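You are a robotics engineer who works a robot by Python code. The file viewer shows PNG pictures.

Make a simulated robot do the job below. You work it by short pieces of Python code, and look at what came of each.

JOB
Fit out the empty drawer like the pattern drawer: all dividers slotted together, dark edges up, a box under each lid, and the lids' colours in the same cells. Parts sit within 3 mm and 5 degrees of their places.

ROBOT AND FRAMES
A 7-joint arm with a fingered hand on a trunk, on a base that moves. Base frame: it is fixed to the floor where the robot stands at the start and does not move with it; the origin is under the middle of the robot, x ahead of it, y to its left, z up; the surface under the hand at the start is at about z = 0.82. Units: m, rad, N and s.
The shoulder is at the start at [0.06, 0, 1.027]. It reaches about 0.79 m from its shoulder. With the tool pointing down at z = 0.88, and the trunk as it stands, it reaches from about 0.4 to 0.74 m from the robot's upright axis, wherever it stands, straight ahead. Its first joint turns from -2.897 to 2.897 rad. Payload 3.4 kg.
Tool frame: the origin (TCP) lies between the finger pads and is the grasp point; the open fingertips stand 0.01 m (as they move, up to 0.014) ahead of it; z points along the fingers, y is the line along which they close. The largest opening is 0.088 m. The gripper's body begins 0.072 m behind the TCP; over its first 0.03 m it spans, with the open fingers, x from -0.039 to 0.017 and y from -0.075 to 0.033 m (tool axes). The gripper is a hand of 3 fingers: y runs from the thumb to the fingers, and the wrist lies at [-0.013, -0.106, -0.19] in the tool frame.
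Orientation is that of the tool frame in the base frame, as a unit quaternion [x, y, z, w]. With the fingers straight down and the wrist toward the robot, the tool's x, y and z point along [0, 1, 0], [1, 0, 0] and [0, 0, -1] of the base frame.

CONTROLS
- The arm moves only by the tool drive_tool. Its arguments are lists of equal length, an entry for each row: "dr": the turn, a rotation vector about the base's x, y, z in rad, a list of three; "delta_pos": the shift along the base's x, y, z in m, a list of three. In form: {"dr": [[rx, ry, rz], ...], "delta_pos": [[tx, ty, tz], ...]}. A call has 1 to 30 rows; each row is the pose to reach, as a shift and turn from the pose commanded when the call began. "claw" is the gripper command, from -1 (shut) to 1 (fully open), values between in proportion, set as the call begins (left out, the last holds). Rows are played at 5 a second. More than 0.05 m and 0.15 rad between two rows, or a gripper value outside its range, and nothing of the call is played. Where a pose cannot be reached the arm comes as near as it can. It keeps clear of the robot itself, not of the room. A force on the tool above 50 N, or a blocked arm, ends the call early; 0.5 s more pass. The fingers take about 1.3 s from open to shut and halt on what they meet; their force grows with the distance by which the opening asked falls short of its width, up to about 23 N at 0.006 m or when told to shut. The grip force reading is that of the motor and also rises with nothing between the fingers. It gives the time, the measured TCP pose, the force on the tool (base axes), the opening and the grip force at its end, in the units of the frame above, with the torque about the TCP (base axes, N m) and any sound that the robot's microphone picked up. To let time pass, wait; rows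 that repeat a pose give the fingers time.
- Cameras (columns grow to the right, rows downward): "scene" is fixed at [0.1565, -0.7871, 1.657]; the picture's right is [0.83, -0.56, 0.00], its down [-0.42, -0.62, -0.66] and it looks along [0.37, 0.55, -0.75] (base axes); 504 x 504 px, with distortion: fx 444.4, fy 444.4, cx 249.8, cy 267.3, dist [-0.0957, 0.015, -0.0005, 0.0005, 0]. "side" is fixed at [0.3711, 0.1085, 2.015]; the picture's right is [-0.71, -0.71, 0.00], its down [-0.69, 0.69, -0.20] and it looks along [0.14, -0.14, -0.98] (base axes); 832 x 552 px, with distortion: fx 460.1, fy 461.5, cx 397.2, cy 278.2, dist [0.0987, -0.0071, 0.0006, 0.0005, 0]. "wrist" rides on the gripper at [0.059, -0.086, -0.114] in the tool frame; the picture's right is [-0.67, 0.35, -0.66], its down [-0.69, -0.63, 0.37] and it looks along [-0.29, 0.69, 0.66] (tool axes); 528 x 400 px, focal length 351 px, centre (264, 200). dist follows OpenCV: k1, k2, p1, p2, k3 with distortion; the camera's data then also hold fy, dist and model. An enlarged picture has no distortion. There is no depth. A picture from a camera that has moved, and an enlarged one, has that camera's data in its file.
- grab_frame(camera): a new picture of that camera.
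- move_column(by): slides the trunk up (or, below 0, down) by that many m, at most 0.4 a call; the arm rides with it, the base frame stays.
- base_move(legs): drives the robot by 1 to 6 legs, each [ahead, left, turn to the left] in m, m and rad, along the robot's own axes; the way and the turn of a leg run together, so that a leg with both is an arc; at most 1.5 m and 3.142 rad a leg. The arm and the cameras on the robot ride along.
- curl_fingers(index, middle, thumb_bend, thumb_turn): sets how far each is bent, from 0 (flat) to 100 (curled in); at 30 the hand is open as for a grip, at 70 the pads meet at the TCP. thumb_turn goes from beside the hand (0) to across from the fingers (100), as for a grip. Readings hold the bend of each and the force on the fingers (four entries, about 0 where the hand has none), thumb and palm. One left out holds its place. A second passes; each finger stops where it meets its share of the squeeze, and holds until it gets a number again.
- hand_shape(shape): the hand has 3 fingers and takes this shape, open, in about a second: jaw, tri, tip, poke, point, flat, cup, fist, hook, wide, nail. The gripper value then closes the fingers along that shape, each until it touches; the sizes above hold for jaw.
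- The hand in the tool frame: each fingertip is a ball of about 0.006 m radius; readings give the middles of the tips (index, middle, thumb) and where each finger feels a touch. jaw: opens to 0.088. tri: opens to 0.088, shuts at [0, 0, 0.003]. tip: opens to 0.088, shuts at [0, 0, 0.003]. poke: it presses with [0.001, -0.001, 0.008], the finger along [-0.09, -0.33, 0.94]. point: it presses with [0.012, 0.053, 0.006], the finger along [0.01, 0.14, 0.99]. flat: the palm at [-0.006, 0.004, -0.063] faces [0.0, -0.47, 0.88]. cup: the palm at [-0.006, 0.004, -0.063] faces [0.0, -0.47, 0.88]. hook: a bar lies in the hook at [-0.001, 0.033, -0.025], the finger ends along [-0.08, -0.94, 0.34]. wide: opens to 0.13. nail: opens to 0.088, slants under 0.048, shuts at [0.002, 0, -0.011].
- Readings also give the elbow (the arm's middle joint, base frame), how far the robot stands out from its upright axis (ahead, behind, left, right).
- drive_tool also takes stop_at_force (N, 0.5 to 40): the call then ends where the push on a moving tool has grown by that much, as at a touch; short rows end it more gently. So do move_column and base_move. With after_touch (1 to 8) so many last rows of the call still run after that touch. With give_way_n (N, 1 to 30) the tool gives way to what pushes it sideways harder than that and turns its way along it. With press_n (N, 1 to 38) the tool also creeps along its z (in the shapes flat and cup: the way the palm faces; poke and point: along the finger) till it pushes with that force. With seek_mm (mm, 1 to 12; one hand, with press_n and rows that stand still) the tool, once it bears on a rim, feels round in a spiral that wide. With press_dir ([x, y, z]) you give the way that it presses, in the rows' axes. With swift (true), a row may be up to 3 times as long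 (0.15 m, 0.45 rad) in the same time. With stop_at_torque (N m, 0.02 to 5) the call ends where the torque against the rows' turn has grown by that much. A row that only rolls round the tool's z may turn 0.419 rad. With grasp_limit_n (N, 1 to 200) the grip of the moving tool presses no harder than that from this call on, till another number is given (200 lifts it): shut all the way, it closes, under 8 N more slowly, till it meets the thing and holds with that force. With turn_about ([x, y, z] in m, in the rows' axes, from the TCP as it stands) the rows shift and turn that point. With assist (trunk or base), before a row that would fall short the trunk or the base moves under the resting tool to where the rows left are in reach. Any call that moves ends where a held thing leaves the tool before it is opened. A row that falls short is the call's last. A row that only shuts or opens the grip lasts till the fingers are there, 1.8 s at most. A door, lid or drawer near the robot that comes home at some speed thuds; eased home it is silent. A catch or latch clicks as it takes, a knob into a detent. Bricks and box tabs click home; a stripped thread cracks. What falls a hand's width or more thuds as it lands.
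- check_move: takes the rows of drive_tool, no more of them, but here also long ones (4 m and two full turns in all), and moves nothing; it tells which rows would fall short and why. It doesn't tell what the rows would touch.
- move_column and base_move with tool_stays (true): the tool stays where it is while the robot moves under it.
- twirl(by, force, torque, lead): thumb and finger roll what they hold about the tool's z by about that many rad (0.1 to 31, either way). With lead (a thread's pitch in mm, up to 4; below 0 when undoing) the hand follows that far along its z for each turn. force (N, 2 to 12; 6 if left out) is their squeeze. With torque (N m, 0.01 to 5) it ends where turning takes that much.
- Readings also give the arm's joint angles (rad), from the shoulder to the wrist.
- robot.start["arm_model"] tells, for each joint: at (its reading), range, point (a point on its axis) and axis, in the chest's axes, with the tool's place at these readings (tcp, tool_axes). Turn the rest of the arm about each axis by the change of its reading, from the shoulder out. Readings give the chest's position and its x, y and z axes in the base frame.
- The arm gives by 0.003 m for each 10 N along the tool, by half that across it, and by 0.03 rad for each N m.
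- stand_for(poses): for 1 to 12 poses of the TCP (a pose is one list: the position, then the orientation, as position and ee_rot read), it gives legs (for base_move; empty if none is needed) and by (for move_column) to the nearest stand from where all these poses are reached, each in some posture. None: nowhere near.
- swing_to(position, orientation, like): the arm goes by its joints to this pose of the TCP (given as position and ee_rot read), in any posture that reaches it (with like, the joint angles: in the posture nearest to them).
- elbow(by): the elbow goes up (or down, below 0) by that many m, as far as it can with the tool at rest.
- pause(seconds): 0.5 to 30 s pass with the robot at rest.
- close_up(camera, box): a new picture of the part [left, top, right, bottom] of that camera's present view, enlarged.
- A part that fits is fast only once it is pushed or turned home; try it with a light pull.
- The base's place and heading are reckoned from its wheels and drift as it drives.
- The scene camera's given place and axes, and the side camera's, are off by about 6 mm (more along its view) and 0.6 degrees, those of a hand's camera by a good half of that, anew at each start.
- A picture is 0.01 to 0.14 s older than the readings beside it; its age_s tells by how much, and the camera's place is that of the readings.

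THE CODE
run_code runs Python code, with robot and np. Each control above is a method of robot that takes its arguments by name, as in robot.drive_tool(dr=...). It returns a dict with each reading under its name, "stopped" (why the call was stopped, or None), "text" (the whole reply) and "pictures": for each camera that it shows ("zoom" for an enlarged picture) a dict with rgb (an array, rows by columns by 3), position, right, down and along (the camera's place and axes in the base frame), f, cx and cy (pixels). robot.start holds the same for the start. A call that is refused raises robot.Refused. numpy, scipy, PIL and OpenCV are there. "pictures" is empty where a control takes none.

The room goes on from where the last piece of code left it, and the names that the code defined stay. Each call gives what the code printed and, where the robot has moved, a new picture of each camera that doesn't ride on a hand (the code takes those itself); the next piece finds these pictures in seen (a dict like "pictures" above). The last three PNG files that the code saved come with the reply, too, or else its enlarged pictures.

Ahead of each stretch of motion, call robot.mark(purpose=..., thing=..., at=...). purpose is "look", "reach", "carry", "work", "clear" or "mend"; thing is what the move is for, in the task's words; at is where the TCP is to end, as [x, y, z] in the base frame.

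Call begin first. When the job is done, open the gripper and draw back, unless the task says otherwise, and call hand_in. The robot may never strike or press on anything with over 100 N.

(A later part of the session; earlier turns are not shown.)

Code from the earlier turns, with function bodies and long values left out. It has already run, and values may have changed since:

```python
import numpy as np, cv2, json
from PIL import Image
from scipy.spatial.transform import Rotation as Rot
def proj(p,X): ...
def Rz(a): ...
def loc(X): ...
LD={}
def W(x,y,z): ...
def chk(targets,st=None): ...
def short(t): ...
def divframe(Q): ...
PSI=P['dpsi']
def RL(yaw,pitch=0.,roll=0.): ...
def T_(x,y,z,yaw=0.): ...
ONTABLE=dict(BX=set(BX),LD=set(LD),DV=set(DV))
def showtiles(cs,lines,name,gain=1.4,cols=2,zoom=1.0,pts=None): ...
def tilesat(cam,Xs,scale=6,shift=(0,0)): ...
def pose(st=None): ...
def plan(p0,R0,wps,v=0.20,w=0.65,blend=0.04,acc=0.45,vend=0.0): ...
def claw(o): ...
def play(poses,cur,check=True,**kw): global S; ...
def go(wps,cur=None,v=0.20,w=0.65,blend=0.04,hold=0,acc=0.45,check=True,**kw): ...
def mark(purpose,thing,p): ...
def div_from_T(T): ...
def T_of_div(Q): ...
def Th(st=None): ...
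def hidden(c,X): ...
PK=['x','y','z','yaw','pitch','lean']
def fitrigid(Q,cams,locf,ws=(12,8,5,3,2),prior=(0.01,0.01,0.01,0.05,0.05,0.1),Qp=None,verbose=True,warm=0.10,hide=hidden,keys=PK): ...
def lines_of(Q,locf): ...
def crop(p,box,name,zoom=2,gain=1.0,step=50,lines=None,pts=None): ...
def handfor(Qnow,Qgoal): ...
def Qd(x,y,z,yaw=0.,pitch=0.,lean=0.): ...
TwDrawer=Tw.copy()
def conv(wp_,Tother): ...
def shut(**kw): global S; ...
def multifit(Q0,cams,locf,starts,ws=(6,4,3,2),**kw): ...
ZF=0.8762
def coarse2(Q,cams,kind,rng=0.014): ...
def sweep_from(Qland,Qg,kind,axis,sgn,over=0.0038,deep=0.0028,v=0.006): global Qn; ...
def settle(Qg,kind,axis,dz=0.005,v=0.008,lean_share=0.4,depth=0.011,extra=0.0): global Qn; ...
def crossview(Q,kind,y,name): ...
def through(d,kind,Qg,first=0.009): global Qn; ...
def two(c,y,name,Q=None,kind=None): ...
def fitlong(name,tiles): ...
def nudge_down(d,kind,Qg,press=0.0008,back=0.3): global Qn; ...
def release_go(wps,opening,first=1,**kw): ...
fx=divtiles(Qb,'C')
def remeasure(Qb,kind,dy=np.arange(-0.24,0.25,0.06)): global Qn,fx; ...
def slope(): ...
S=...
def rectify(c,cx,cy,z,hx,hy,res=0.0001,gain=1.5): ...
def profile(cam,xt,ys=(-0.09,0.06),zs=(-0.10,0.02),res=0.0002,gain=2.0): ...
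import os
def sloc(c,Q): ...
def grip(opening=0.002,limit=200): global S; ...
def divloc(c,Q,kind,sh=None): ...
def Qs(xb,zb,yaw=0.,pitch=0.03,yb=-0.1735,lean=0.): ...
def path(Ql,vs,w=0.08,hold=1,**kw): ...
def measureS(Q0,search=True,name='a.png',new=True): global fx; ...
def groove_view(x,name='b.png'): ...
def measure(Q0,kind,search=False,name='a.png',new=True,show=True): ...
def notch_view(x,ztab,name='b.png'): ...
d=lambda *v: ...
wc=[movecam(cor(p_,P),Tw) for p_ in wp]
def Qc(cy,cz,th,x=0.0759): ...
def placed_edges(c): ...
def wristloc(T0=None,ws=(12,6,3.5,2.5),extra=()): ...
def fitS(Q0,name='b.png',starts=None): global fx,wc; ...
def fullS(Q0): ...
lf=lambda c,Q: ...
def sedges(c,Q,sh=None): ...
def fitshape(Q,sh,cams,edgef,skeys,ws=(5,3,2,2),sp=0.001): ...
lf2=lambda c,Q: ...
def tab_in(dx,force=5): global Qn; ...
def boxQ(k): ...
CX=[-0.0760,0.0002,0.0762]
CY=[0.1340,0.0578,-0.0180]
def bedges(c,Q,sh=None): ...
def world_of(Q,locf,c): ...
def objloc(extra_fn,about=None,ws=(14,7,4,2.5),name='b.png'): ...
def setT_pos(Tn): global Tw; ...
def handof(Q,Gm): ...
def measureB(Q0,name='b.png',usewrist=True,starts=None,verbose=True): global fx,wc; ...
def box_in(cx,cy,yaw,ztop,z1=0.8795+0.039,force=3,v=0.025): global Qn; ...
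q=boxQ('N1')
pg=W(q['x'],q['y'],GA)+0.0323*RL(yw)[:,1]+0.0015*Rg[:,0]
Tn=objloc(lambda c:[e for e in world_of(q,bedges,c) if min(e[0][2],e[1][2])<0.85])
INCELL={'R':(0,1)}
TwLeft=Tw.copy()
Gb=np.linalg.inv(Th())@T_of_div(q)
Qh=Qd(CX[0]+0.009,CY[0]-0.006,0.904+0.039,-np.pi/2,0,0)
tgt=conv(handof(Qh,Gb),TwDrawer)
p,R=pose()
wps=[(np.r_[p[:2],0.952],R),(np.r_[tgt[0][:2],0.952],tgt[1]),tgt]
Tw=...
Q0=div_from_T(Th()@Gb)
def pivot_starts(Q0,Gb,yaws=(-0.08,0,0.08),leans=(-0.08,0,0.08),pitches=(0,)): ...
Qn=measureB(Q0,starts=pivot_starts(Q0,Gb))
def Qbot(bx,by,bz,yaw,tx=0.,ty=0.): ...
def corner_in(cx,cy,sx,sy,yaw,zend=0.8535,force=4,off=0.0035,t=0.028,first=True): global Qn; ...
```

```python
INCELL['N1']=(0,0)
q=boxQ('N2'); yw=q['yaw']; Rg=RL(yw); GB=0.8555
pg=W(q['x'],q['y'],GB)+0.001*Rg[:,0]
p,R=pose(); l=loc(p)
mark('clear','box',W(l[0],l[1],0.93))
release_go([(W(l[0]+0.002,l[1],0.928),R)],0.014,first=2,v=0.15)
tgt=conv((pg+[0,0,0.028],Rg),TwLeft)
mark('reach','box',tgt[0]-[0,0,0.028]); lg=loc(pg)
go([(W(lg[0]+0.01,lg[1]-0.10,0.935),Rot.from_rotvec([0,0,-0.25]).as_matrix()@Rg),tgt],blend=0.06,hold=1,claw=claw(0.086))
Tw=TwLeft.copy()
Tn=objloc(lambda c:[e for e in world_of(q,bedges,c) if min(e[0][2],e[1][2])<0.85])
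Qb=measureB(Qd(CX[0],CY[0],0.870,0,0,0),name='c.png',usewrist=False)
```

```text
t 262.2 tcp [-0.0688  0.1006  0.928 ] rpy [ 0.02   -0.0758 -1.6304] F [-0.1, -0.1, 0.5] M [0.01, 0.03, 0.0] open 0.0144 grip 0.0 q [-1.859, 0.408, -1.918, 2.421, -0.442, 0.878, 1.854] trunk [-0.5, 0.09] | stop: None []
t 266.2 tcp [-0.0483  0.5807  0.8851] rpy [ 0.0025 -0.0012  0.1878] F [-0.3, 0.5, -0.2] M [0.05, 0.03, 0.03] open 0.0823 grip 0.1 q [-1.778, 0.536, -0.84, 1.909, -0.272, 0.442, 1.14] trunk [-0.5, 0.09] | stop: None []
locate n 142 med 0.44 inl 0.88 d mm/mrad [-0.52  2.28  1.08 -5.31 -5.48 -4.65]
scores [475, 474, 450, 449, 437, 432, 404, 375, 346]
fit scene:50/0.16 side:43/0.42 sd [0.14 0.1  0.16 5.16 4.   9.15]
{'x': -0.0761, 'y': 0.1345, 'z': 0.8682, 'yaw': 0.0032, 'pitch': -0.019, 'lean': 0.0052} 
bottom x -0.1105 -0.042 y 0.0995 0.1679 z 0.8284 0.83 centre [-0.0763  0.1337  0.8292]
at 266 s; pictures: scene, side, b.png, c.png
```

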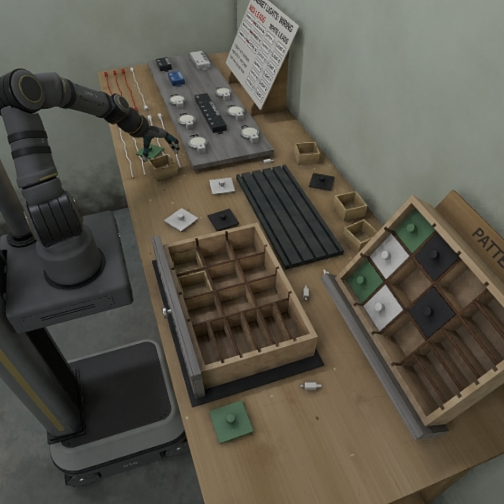

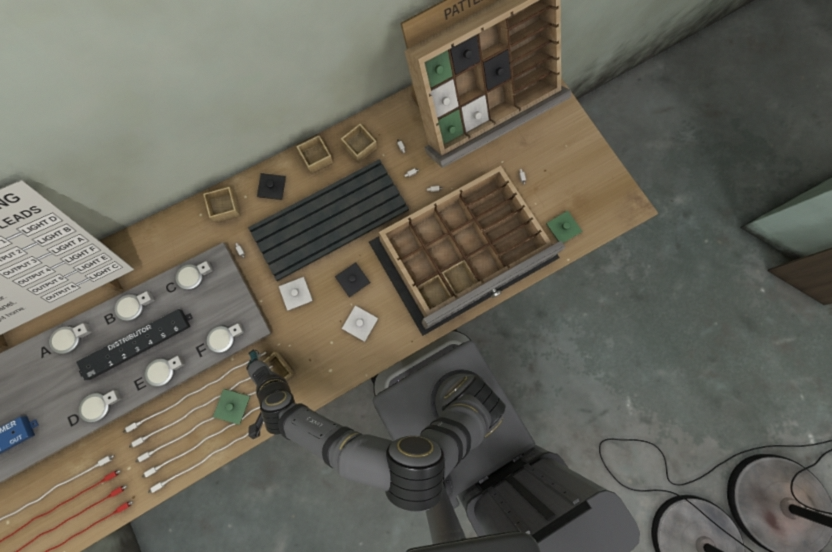

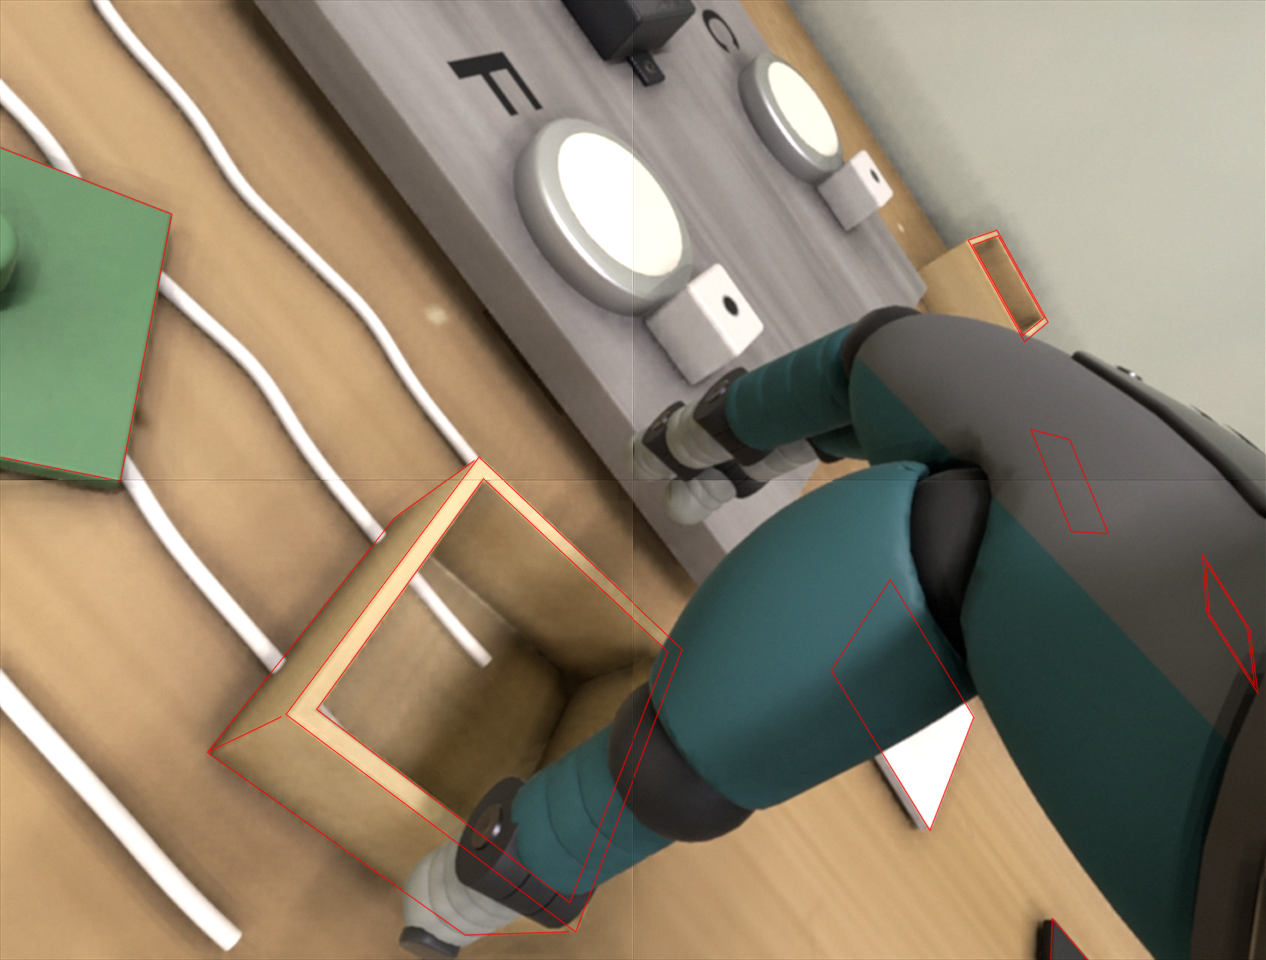

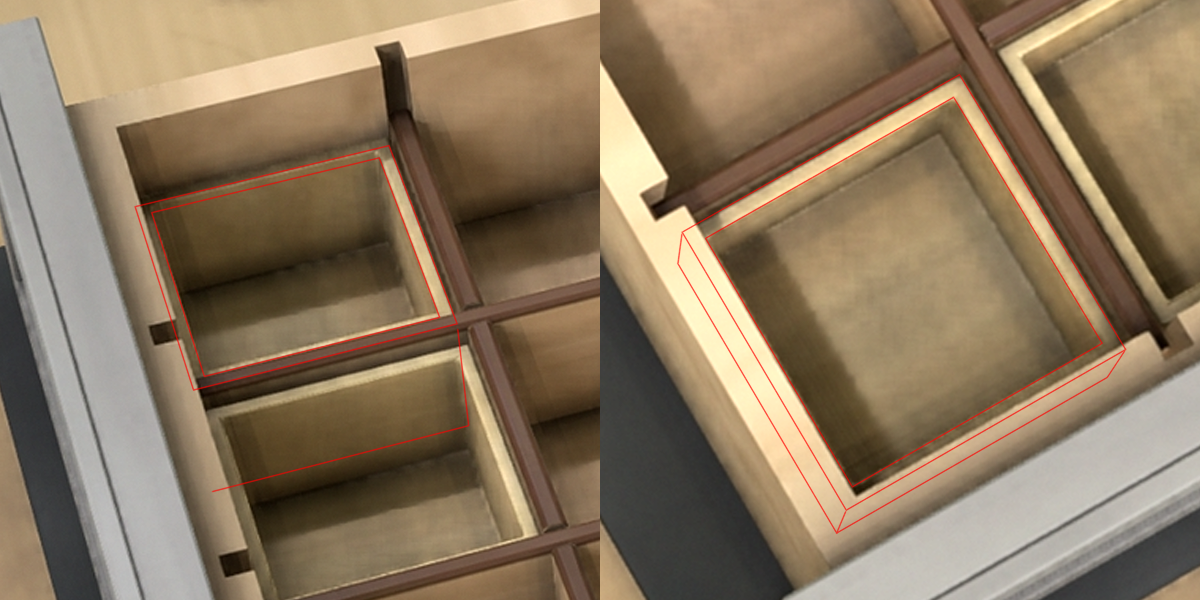

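```python
setT_pos(Tn)
p,R=pose(); go([(pg,Rg)],v=0.08,acc=0.3)
shut(grasp_limit_n=14); print(S['touch'],S['opening'])
Gb=np.linalg.inv(Th())@T_of_div(q); print(Gb[:3,3].round(4))
Qh=Qbot(CX[1],CY[0]-0.006,0.8845,0,0,-0.02)
tgt=conv(handof(Qh,Gb),TwDrawer); p,R=pose(); ONTABLE['BX'].discard('N2')
wps=[(np.r_[p[:2],0.955],R),(np.r_[tgt[0][:2],0.955],tgt[1]),tgt]
print(short(chk(wps+[conv(handof(Qd(CX[1],CY[0],0.892,0,0,0),Gb),TwDrawer)])))
if S['grasp_force']>8 and abs(S['opening']-0.066)<0.004:
    mark('carry','box',W(CX[1],CY[0],0.887))
    go(wps,blend=[0.04,0.012],v=0.2,hold=2)
    Tw=TwDrawer.copy(); print(S['finger forces'],S['touch'],slope())
    Qn=measureB(div_from_T(Th()@Gb))
```

```text
t 267.5 tcp [-0.048   0.5792  0.8566] rpy [-0.003  -0.0042  0.2006] F [0.0, -0.7, 0.8] M [-0.04, 0.03, -0.01] open 0.0823 grip 0.0 q [-1.747, 0.602, -0.812, 1.932, -0.257, 0.354, 1.154] trunk [-0.5, 0.09] | stop: None []
t 269.0 tcp [-0.0479  0.5794  0.8567] rpy [-0.003  -0.0042  0.2006] F [-1.2, 0.6, 0.3] M [-0.03, -0.01, -0.02] open 0.0656 grip 13.9 q [-1.747, 0.604, -0.812, 1.932, -0.257, 0.354, 1.154] trunk [-0.5, 0.09] | stop: None ['mean force: [-0.01, 0.02, -0.1]', 'touch: [[0.0044, 0.0364, 0.0042], [-0.0091, 0.0348, 0.0035], [0.0008, -0.0329, 0.0028]]']
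[7.8, 4.6, 0.0, 0.0, 12.6, 0.0] [[0.0048, 0.0385, 0.0045], [-0.0088, 0.0387, 0.0032], [-0.0002, -0.0368, 0.0032]]
[[0.0044, 0.0364, 0.0042], [-0.0091, 0.0348, 0.0035], [0.0008, -0.0329, 0.0028]] 0.0656
[-0.002  -0.0006 -0.0023]
ok
t 273.1 tcp [0.0005 0.1287 0.92  ] rpy [ 0.0218 -0.0012  0.0018] F [0.0, 0.6, -1.1] M [-0.01, 0.02, 0.03] open 0.0645 grip 13.9 q [-1.173, -1.058, -1.3, 2.45, -1.44, 0.777, 0.705] trunk [-0.5, 0.09] | stop: None ['mean force: [0.25, -0.23, 0.1]', 'touch: [[0.0046, 0.0363, 0.0028], [-0.0089, 0.0353, 0.0034], [0.0003, -0.0336, 0.0024]]']
[8.8, 4.6, 0.0, 0.0, 13.3, 0.0] [[0.0046, 0.0363, 0.0028], [-0.0089, 0.0353, 0.0034], [0.0003, -0.0336, 0.0024]] 0.074
locate n 181 med 0.22 inl 0.91 d mm/mrad [-0.54  0.77 -1.06 -0.3  -8.45 -2.9 ]
scores [733, 733, 733, 626, 599, 587, 530, 457, 445]
fit scene:83/0.22 side:48/0.28 wrist:36/0.14 wrist:101/0.23 wrist:10/0.48 sd [0.07 0.07 0.11 2.22 3.04 2.84]
{'x': 0.0004, 'y': 0.1263, 'z': 0.9231, 'pitch': 0.0354, 'lean': 0.0011, 'yaw': -0.0008} 
bottom x -0.0338 0.0345 y 0.0936 0.1618 z 0.8829 0.8854 centre [0.0004 0.1277 0.8841]
at 273 s; pictures: scene, side, b.png
```

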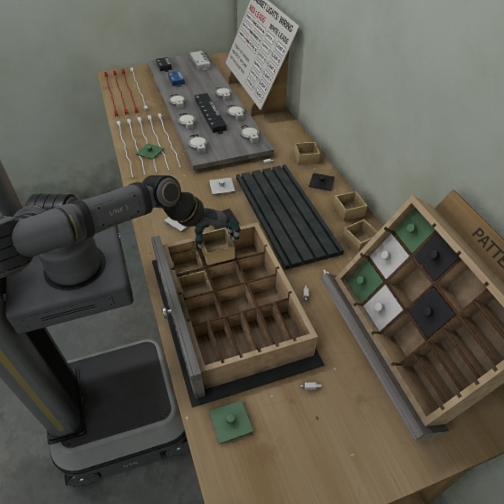

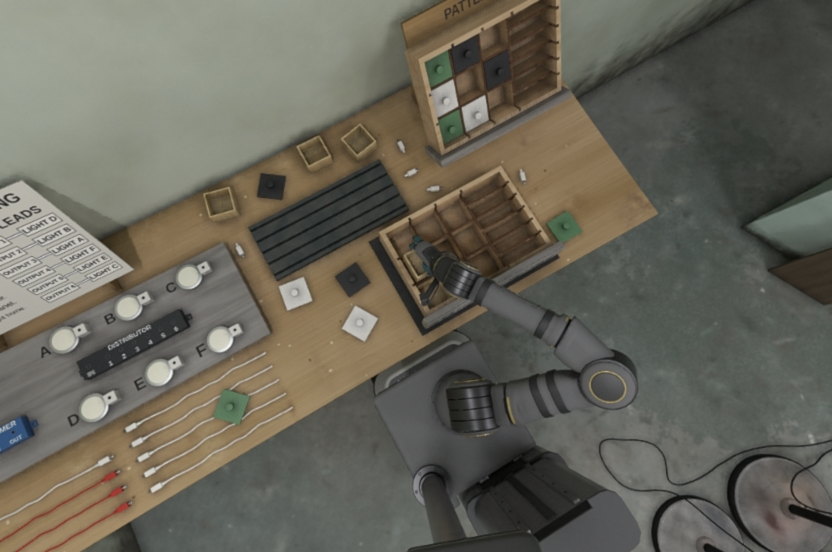

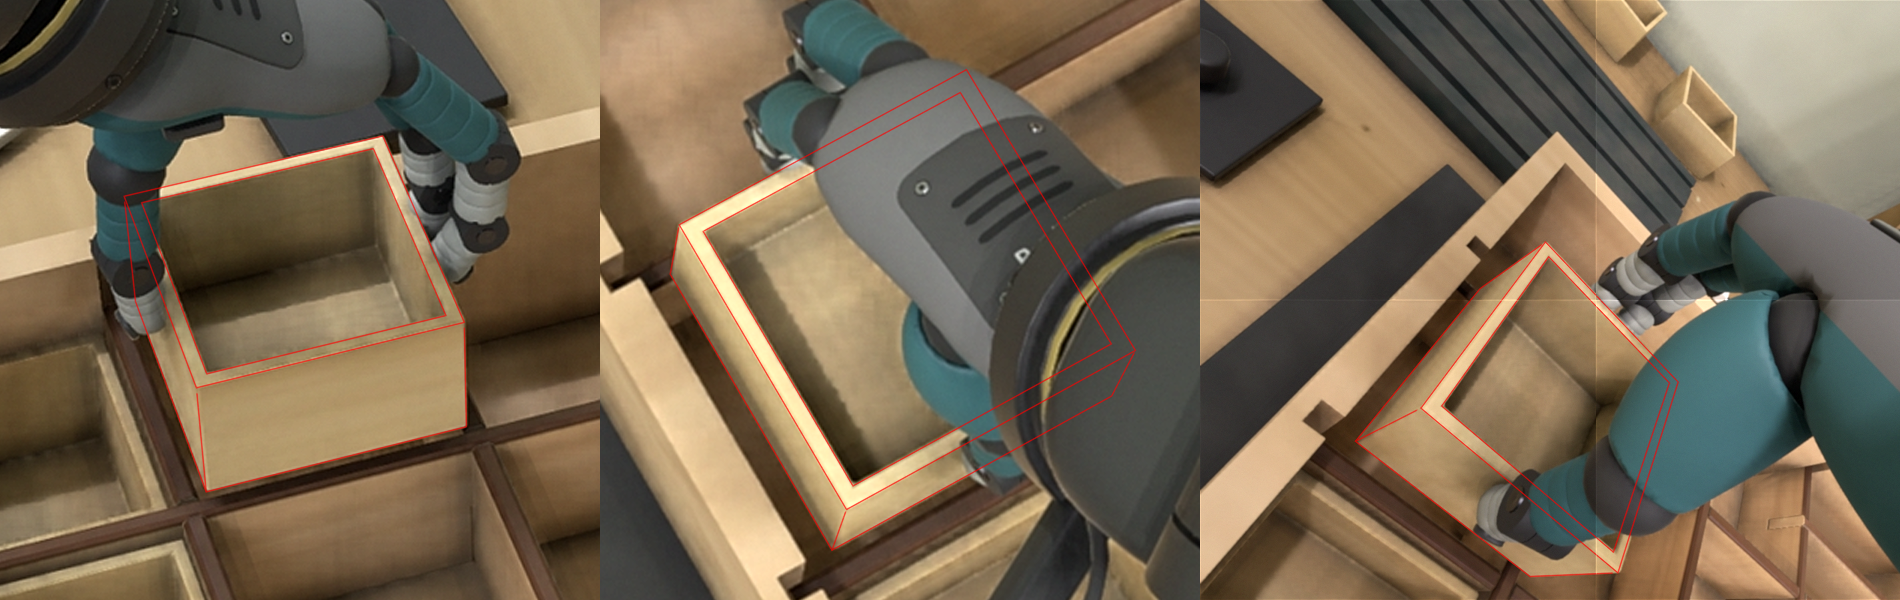

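```python
corner_in(CX[1],CY[0],0,1,0.0,zend=0.8515,first=False)
```

```text
t 276.5 tcp [0.0013 0.1356 0.8876] rpy [-0.0066 -0.0021  0.0003] F [0.4, -0.3, 0.3] M [-0.03, 0.01, -0.02] open 0.0645 grip 13.8 q [-1.229, -0.997, -1.41, 2.499, -1.613, 0.7, 0.862] trunk [-0.5, 0.09] | stop: None ['touch: [[0.0051, 0.0358, 0.0027], [-0.0083, 0.0348, 0.0025], [-0.0001, -0.0326, 0.0029]]']
locate n 156 med 0.2 inl 0.93 d mm/mrad [-0.55  1.05 -1.95 -3.37 -8.72 -3.78]
scores [560, 559, 558, 558, 557, 557, 557, 557, 557, 456]
fit scene:67/0.28 side:29/0.30 wrist:11/0.32 wrist:45/0.12 wrist:13/0.34 sd [0.08 0.07 0.15 3.13 4.8  4.49]
{'x': 0.0005, 'y': 0.1338, 'z': 0.8905, 'pitch': 0.0099, 'lean': -0.0006, 'yaw': -0.0019} 
bottom x -0.0336 0.0347 y 0.1 0.1683 z 0.8512 0.8519 centre [0.0005 0.1341 0.8515]
at 277 s; pictures: scene, side, b.png
```

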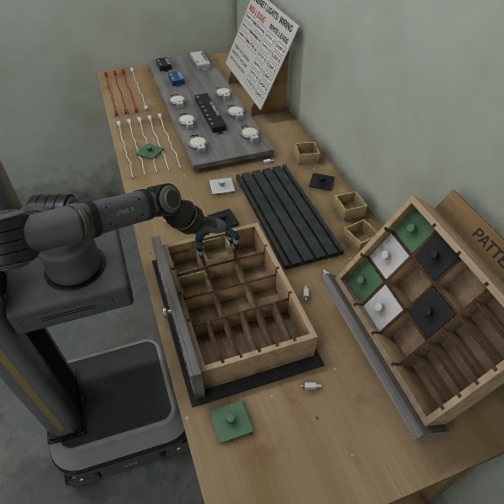

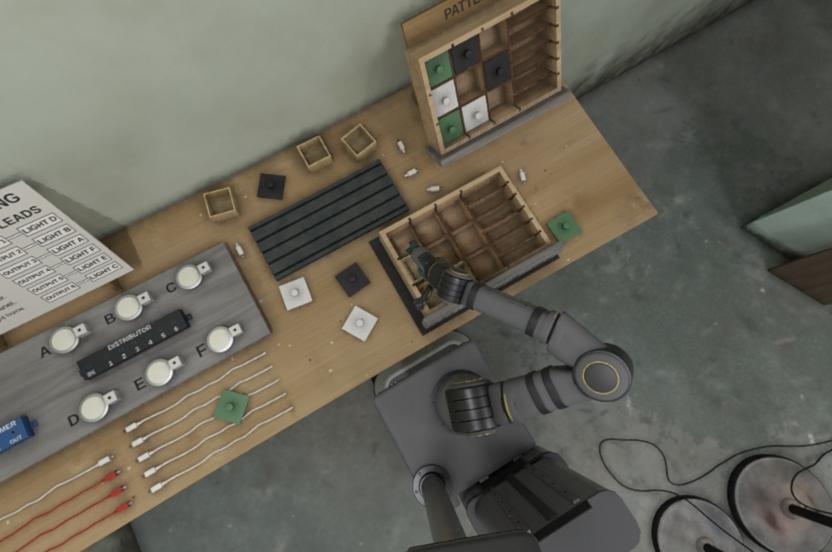

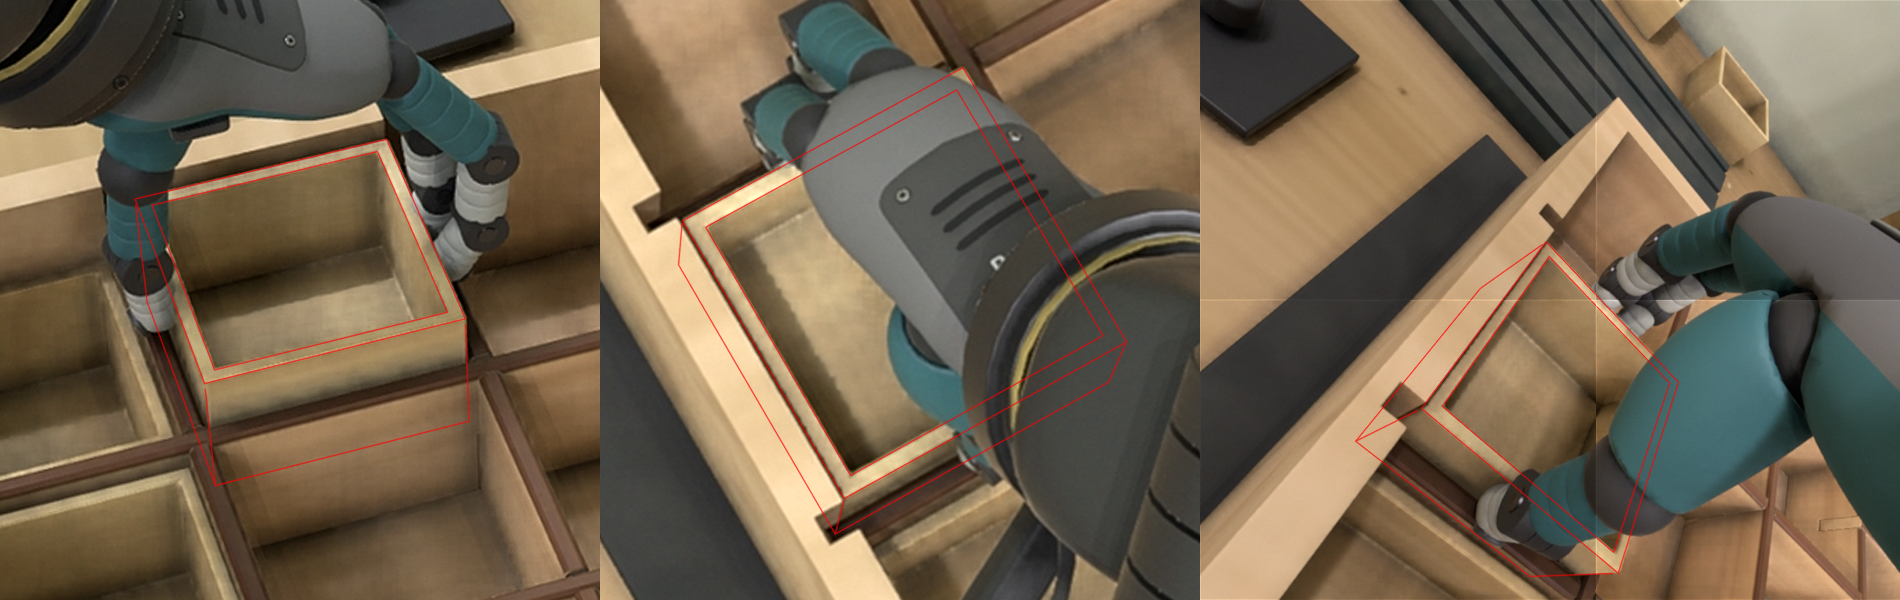

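```python
INCELL['N2']=(1,0)
LS_=dict(h=0.0341,t=0.0040)
def ledges(c,Q,sh=None):
    sh=sh or LS_; o,R=divframe(Q); v=R.T@(np.asarray(c['position'])-o); h=sh['h']; E=[]
    for k in range(4):
        n=np.array([np.cos(k*np.pi/2),np.sin(k*np.pi/2),0]); t=np.array([-n[1],n[0],0]); dn=np.array([0,0,-sh['t']])
        E.append((n*h-t*h,n*h+t*h,n*0.025,0))
        if (v@n-h)/np.linalg.norm(v)>0.2: E.append((n*h-t*h+dn,n*h+t*h+dn,n*h,0))
    return E
def lidQ(k):
    b=LD[k]; l=loc([b['x'],b['y'],b['z']]); return Qd(l[0],l[1],l[2],b['a']-PSI,0,0)
GL=0.8412
def lidgrasp(k,yplace):
    q=lidQ(k); dl=(q['yaw']+np.pi/4)%(np.pi/2)-np.pi/4; Rg=RL(yplace+dl)
    return {**q,'yaw':dl},W(q['x'],q['y'],GL)+0.0018*Rg[:,0],Rg
q,pg,Rg=lidgrasp('W2',-1.25)
p,R=pose(); l=loc(p)
tgt=conv((pg+[0,0,0.022],Rg),TwLeft)
wps=[(W(0.07,0.33,0.935),RL(-1.0)),tgt]
print(short(chk([(W(l[0],l[1],0.925),R)]+wps+[(pg,Rg),T_(0.1,0.44,0.93,-1.38),T_(0,0.134,0.93,-1.25),T_(0,0.134,0.888,-1.25)])))
mark('clear','box',W(l[0],l[1],0.925))
release_go([(W(l[0],l[1],0.922),R)],0.078,first=2,v=0.15)
mark('reach','white lid',tgt[0]-[0,0,0.022])
go(wps,blend=0.06,hold=1,claw=claw(0.034))
Tw=TwLeft.copy()
Tn=objloc(lambda c:[])
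Qb=measureB(Qd(CX[1],CY[0],0.870,0,0,0),name='c.png',usewrist=False)
```

```text
ok
t 279.2 tcp [0.0006 0.1355 0.9224] rpy [-0.009  -0.0053  0.0003] F [0.3, 0.1, 0.1] M [0.0, 0.04, 0.0] open 0.0781 grip 0.1 q [-1.187, -1.03, -1.274, 2.464, -1.459, 0.791, 0.756] trunk [-0.5, 0.09] | stop: None []
t 283.3 tcp [0.1065 0.4464 0.8656] rpy [ 0.0033  0.0032 -1.3764] F [-0.7, -0.3, -1.0] M [0.01, 0.01, -0.01] open 0.0325 grip 0.0 q [-1.004, 1.025, -0.614, 1.054, -0.077, 1.421, 1.99] trunk [-0.5, 0.09] | stop: None []
locate n 298 med 0.39 inl 0.73 d mm/mrad [-1.03 -1.52  1.29 -5.2  -6.95 -2.59]
scores [576, 551, 519, 510, 503, 496, 482, 441, 434]
fit scene:88/0.64 side:56/0.35 sd [0.11 0.15 0.27 4.24 8.   5.89]
{'x': 0.0002, 'y': 0.1335, 'z': 0.8703, 'yaw': 0.0067, 'pitch': 0.0199, 'lean': 0.0455} 
bottom x -0.0358 0.0327 y 0.0999 0.1685 z 0.8291 0.8336 centre [-0.0016  0.1342  0.8313]
at 283 s; pictures: scene, side, b.png, c.png
```

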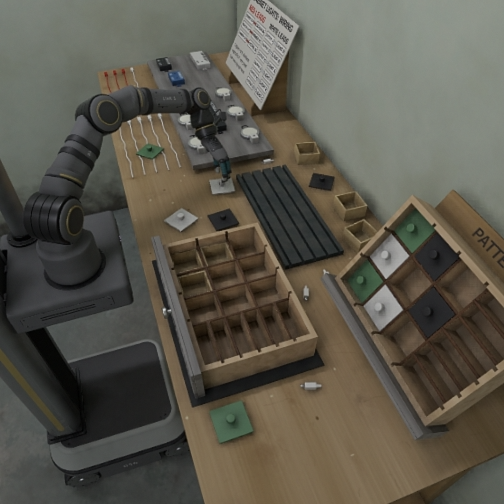

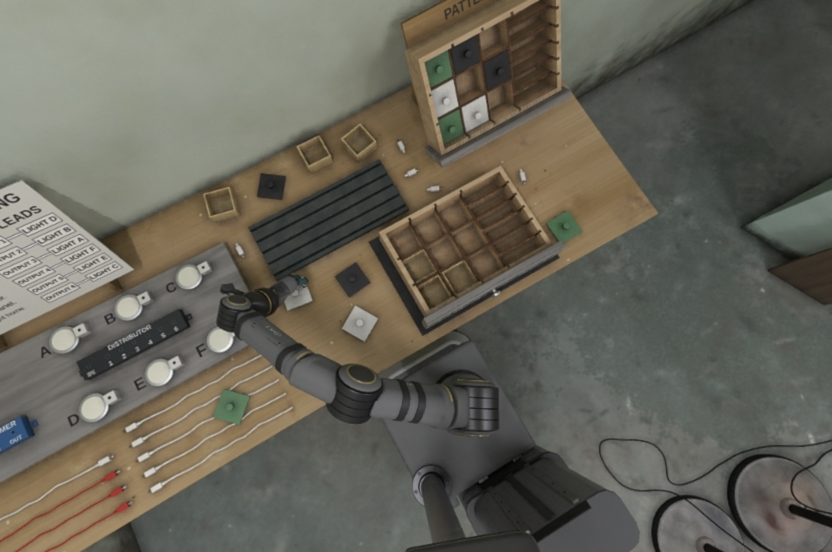

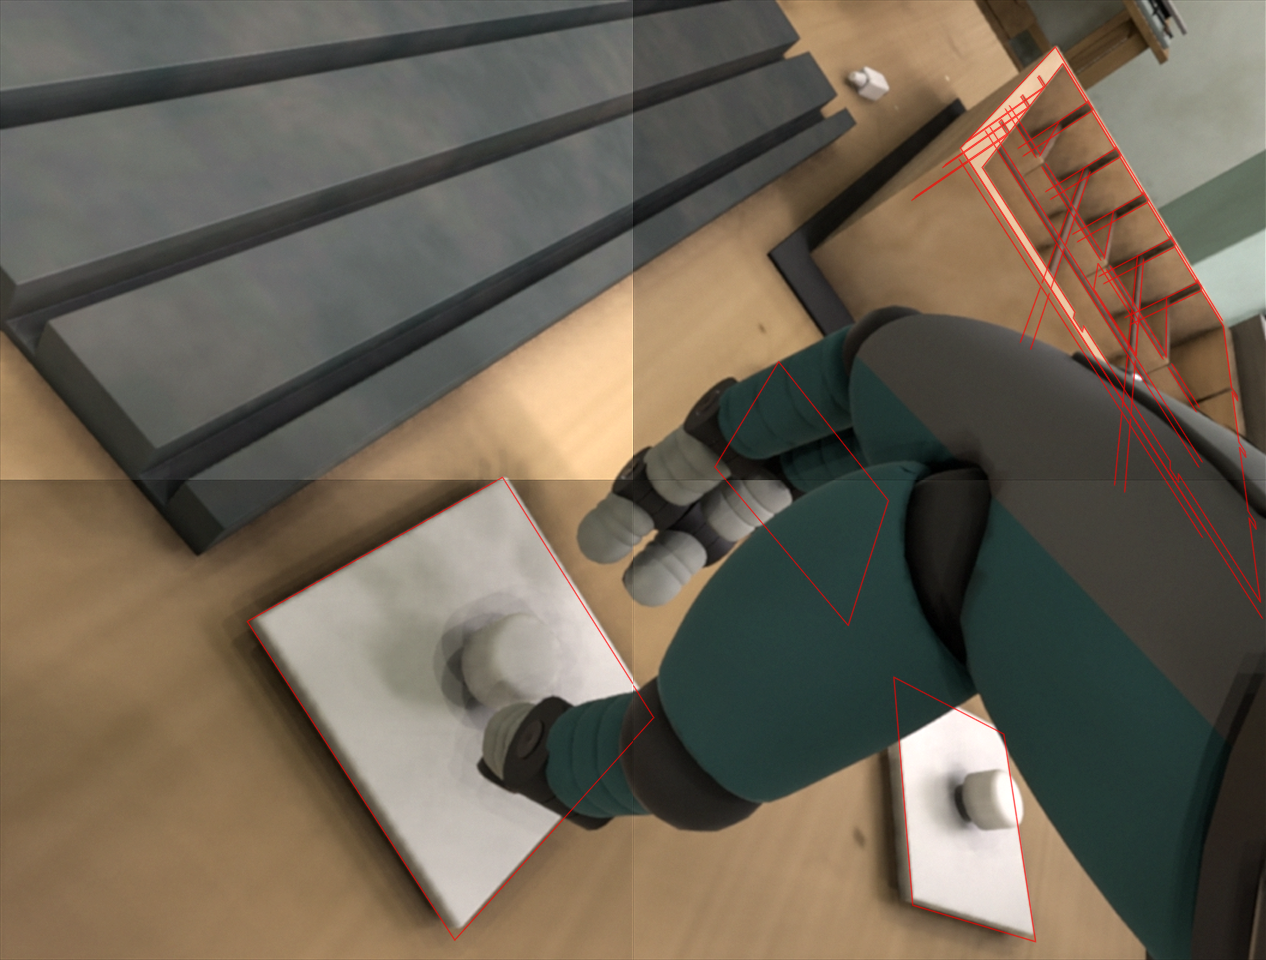

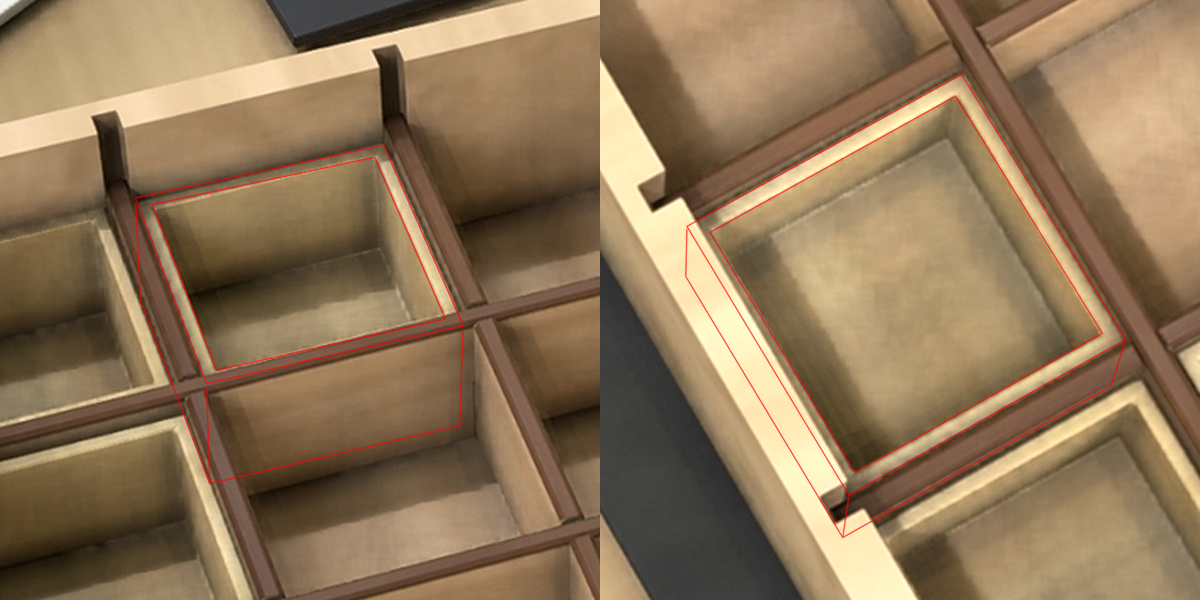

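```python
def hidecell(r,c_):
    def f(c,X):
        o=loc(c['position']); X=loc(X)
        if hidden(c,W(*X)): return True
        if X[2]>=ZF: return False
        h=X+(o-X)*(ZF-X[2])/(o[2]-X[2]); m=0.0351-0.0005
        return abs(h[0]-CX[r])>m or abs(h[1]-CY[c_])>m
    return f
def boxseat(r,c_,cams=None,show=None):
    X=W(CX[r],CY[c_],0.87); cams=cams or tilesat('scene',[X])+tilesat('side',[X])
    inner=lambda c,Q:[e for e in bedges(c,Q) if e[0][2]==0 and e[1][2]==0 and abs(e[0]).max()<0.032]
    Q=Qd(CX[r],CY[c_],0.870,0,0,0)
    Q=fitrigid(Q,cams,inner,ws=(4,3,2),keys=['x','y','z','yaw'],hide=hidecell(r,c_),prior=(0.002,0.002,0.002,0.02,0.01,0.01))
    print((r,c_),'off centre mm',round((Q['x']-CX[r])*1000,2),round((Q['y']-CY[c_])*1000,2),'z',round(Q['z'],4),'yaw',round(Q['yaw'],4))
    ims=[]
    for c in cams[:2]:
        u,v=proj(c,X); hh=140 if c['cam']=='scene' else 115; crop(c,(u-hh,v-hh,u+hh,v+hh),'_t.png',zoom=200/hh,gain=1.6,step=0,lines=lines_of(Q,inner)(c)); ims.append(np.array(Image.open('_t.png').resize((400,400))))
    os.remove('_t.png'); return Q,np.vstack(ims)
SEAT={}; ims=[]
for rc in ((0,0),(0,1),(1,0)):
    SEAT[rc],im=boxseat(*rc); ims.append(im)
Image.fromarray(np.hstack(ims)).save('a.png')
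setT_pos(Tn)
go([(pg,Rg)],v=0.06,acc=0.25)
shut(grasp_limit_n=14); print(S['touch'],S['opening'])
```

```text
fit scene:17/0.25 side:28/0.46 sd [0.19 0.27 0.34 7.94]
(0, 0) off centre mm -0.13 1.07 z 0.8705 yaw 0.0005
fit scene:19/0.41 side:28/0.37 sd [0.27 0.17 0.27 9.33]
(0, 1) off centre mm 0.71 -0.56 z 0.8702 yaw -0.0006
fit scene:17/0.09 side:28/0.29 sd [0.13 0.22 0.3  6.53]
(1, 0) off centre mm -0.14 -0.46 z 0.8708 yaw 0.0013
t 284.6 tcp [0.1064 0.4423 0.8406] rpy [ 0.0013  0.0011 -1.3844] F [-0.6, -0.8, 0.1] M [0.02, -0.01, -0.02] open 0.0325 grip 0.0 q [-0.993, 1.073, -0.602, 1.044, -0.065, 1.393, 2.016] trunk [-0.5, 0.09] | stop: None []
t 286.4 tcp [0.1064 0.4423 0.8404] rpy [ 0.0013  0.0011 -1.3844] F [0.4, -0.1, 0.2] M [0.02, -0.03, 0.02] open 0.0123 grip 9.4 q [-0.993, 1.075, -0.604, 1.044, -0.065, 1.391, 2.016] trunk [-0.5, 0.09] | stop: None ['mean force: [0.04, 0.04, -0.11]', 'touch: [[0.0033, 0.0074, 0.0034], [-0.007, 0.0112, 0.0032], [-0.0002, -0.0071, 0.0022]]']
[5.9, 4.5, 0.0, 0.1, 8.8, 0.0] [[0.0057, 0.0109, 0.0032], [-0.0086, 0.0133, 0.0025], [-0.0002, -0.0095, 0.0021]]
[[0.0033, 0.0074, 0.0034], [-0.007, 0.0112, 0.0032], [-0.0002, -0.0071, 0.0022]] 0.0123
at 286 s; pictures: scene, side, a.png
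```

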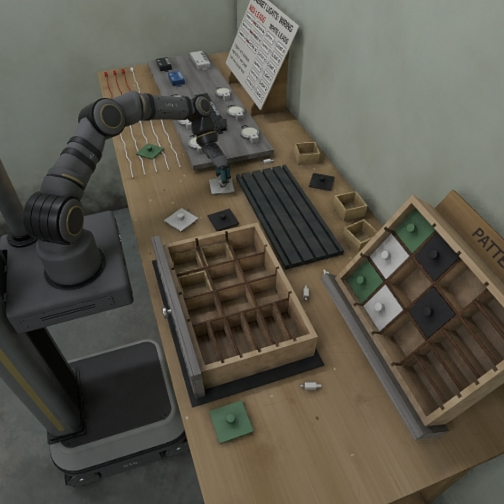

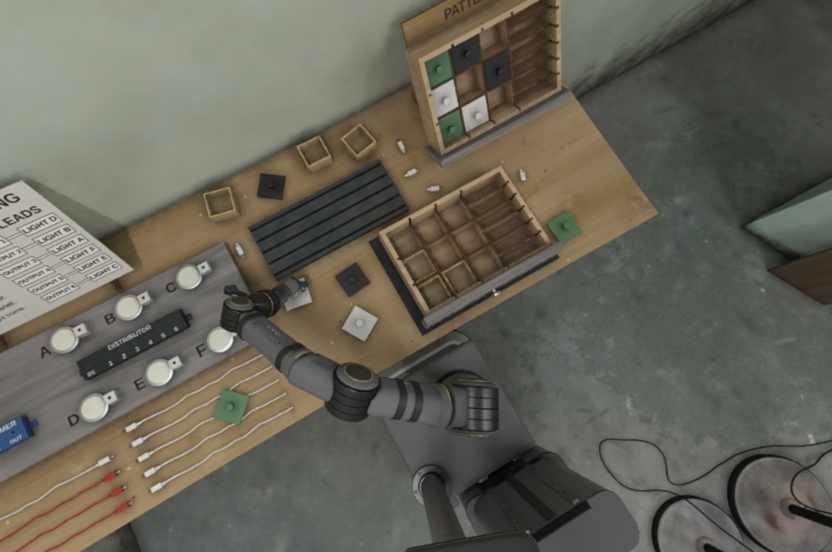

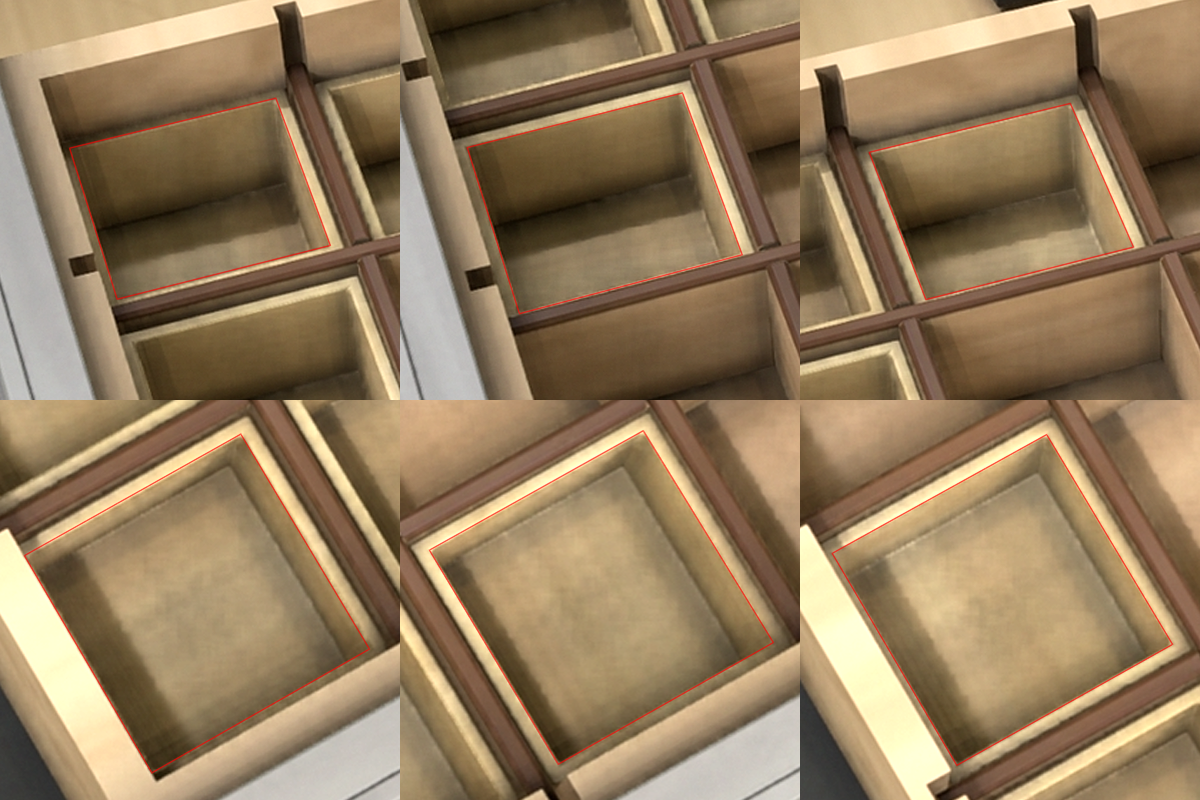

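```python
def measureL(Q0,name='b.png',usewrist=True,starts=None,cell=None):
    global fx,wc
    o,R=divframe(Q0); X=o; fx=tilesat('scene',[X])+tilesat('side',[X]); cams=list(fx); wc=[]
    if usewrist: T,wc,E=wristloc(); cams+=wc
    st=starts or [dict(x=a,y=b,yaw=c_) for a,b in ((0,0),(0.0025,0),(-0.0025,0),(0,0.0025),(0,-0.0025)) for c_ in (-0.06,0,0.06)]
    hd=hidecell(*cell) if cell else hidden
    Q=multifit(Q0,cams,ledges,st,ws=(6,4,2.5),prior=(0.005,0.005,0.004,0.1,0.06,0.06),warm=None,hide=hd)
    Q=fitrigid(Q,cams,ledges,ws=(2,),Qp=Q0,prior=(0.005,0.005,0.004,0.1,0.1,0.1),warm=None,hide=hd)
    o,R=divframe(Q); cs=np.array([loc(o+R@[a*0.0341,b*0.0341,0]) for a,b in ((1,1),(1,-1),(-1,-1),(-1,1))])
    print({k:round(float(v),4) for k,v in Q.items()},'corner z',cs[:,2].round(4))
    ims=[]
    for c,hh in ((fx[0],150),(fx[1],125)):
        u,v=proj(c,X); crop(c,(u-hh,v-hh,u+hh,v+hh),'_t.png',zoom=300/hh,gain=1.4,step=0,lines=lines_of(Q,ledges)(c)); ims.append(np.array(Image.open('_t.png').resize((600,600))))
    if wc:
        showtiles(wc,lambda c:lines_of(Q,ledges)(c),'_u.png',gain=1.4,zoom=1.1); ims.append(np.array(Image.open('_u.png'))[280:880,100:750]); os.remove('_u.png')
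    if os.path.exists('_t.png'): os.remove('_t.png')
    Image.fromarray(np.hstack(ims)).save(name); return Q
def carry_lid(k,q,cell,off,Tdest,label,up=0.935,zh=0.8875,via_=None):
    global Gb,Tw,Qn
    Gb=np.linalg.inv(Th())@T_of_div(q); print('G',Gb[:3,3].round(4))
    s=SEAT[cell]; Qh=Qd(s['x']+off[0],s['y']+off[1],zh,0,0,0)
    tgt=conv(handof(Qh,Gb),Tdest); p,R=pose(); ONTABLE['LD'].discard(k)
    wps=[(np.r_[p[:2],up],R)]+(via_ or [])+[(np.r_[tgt[0][:2],up],tgt[1]),tgt]
    mark('carry',label,tgt[0]+Rz(PSI)@[-off[0],-off[1],-0.013])
    go(wps,blend=[0.04]*(len(wps)-2)+[0.012],v=0.2,hold=2)
    Tw=Tdest.copy(); print(S['finger forces'],S['touch'])
    Qn=measureL(div_from_T(Th()@Gb))
carry_lid('W2',q,(1,0),(0,-0.006),TwDrawer,'white lid')
```

```text
G [-0.0022 -0.0012  0.0129]
t 290.3 tcp [0.0006 0.1243 0.9005] rpy [ 0.0014 -0.0024 -1.2543] F [-1.0, 0.2, -0.7] M [-0.01, 0.02, -0.01] open 0.0101 grip 10.8 q [-1.164, 0.113, -1.15, 2.307, -0.801, 0.75, 1.88] trunk [-0.5, 0.09] | stop: None ['mean force: [0.05, 0.11, -0.44]', 'touch: [[0.003, 0.0081, 0.0034], [-0.0072, 0.0096, 0.003], [-0.0011, -0.0053, 0.0033]]']
[5.3, 5.0, 0.1, 0.1, 8.8, 0.0] [[0.003, 0.0081, 0.0034], [-0.0072, 0.0096, 0.003], [-0.0011, -0.0053, 0.0033]]
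locate n 405 med 0.31 inl 0.89 d mm/mrad [-1.11 -1.51 -1.58 -4.57 -6.71 -2.32]
scores [344, 343, 343, 272, 269, 267, 267, 263, 254, 246, 246, 246, 237, 208, 135]
fit scene:28/0.19 side:12/0.21 wrist:1/0.26 wrist:48/0.23 wrist:3/0.72 sd [0.13 0.13 0.13 4.57 6.09 7.93]
{'x': -0.002, 'y': 0.1238, 'z': 0.8866, 'pitch': 0.0321, 'lean': 0.0115, 'yaw': -0.032} corner z [0.8873 0.8851 0.8859 0.8881]
at 290 s; pictures: scene, side, b.png
```

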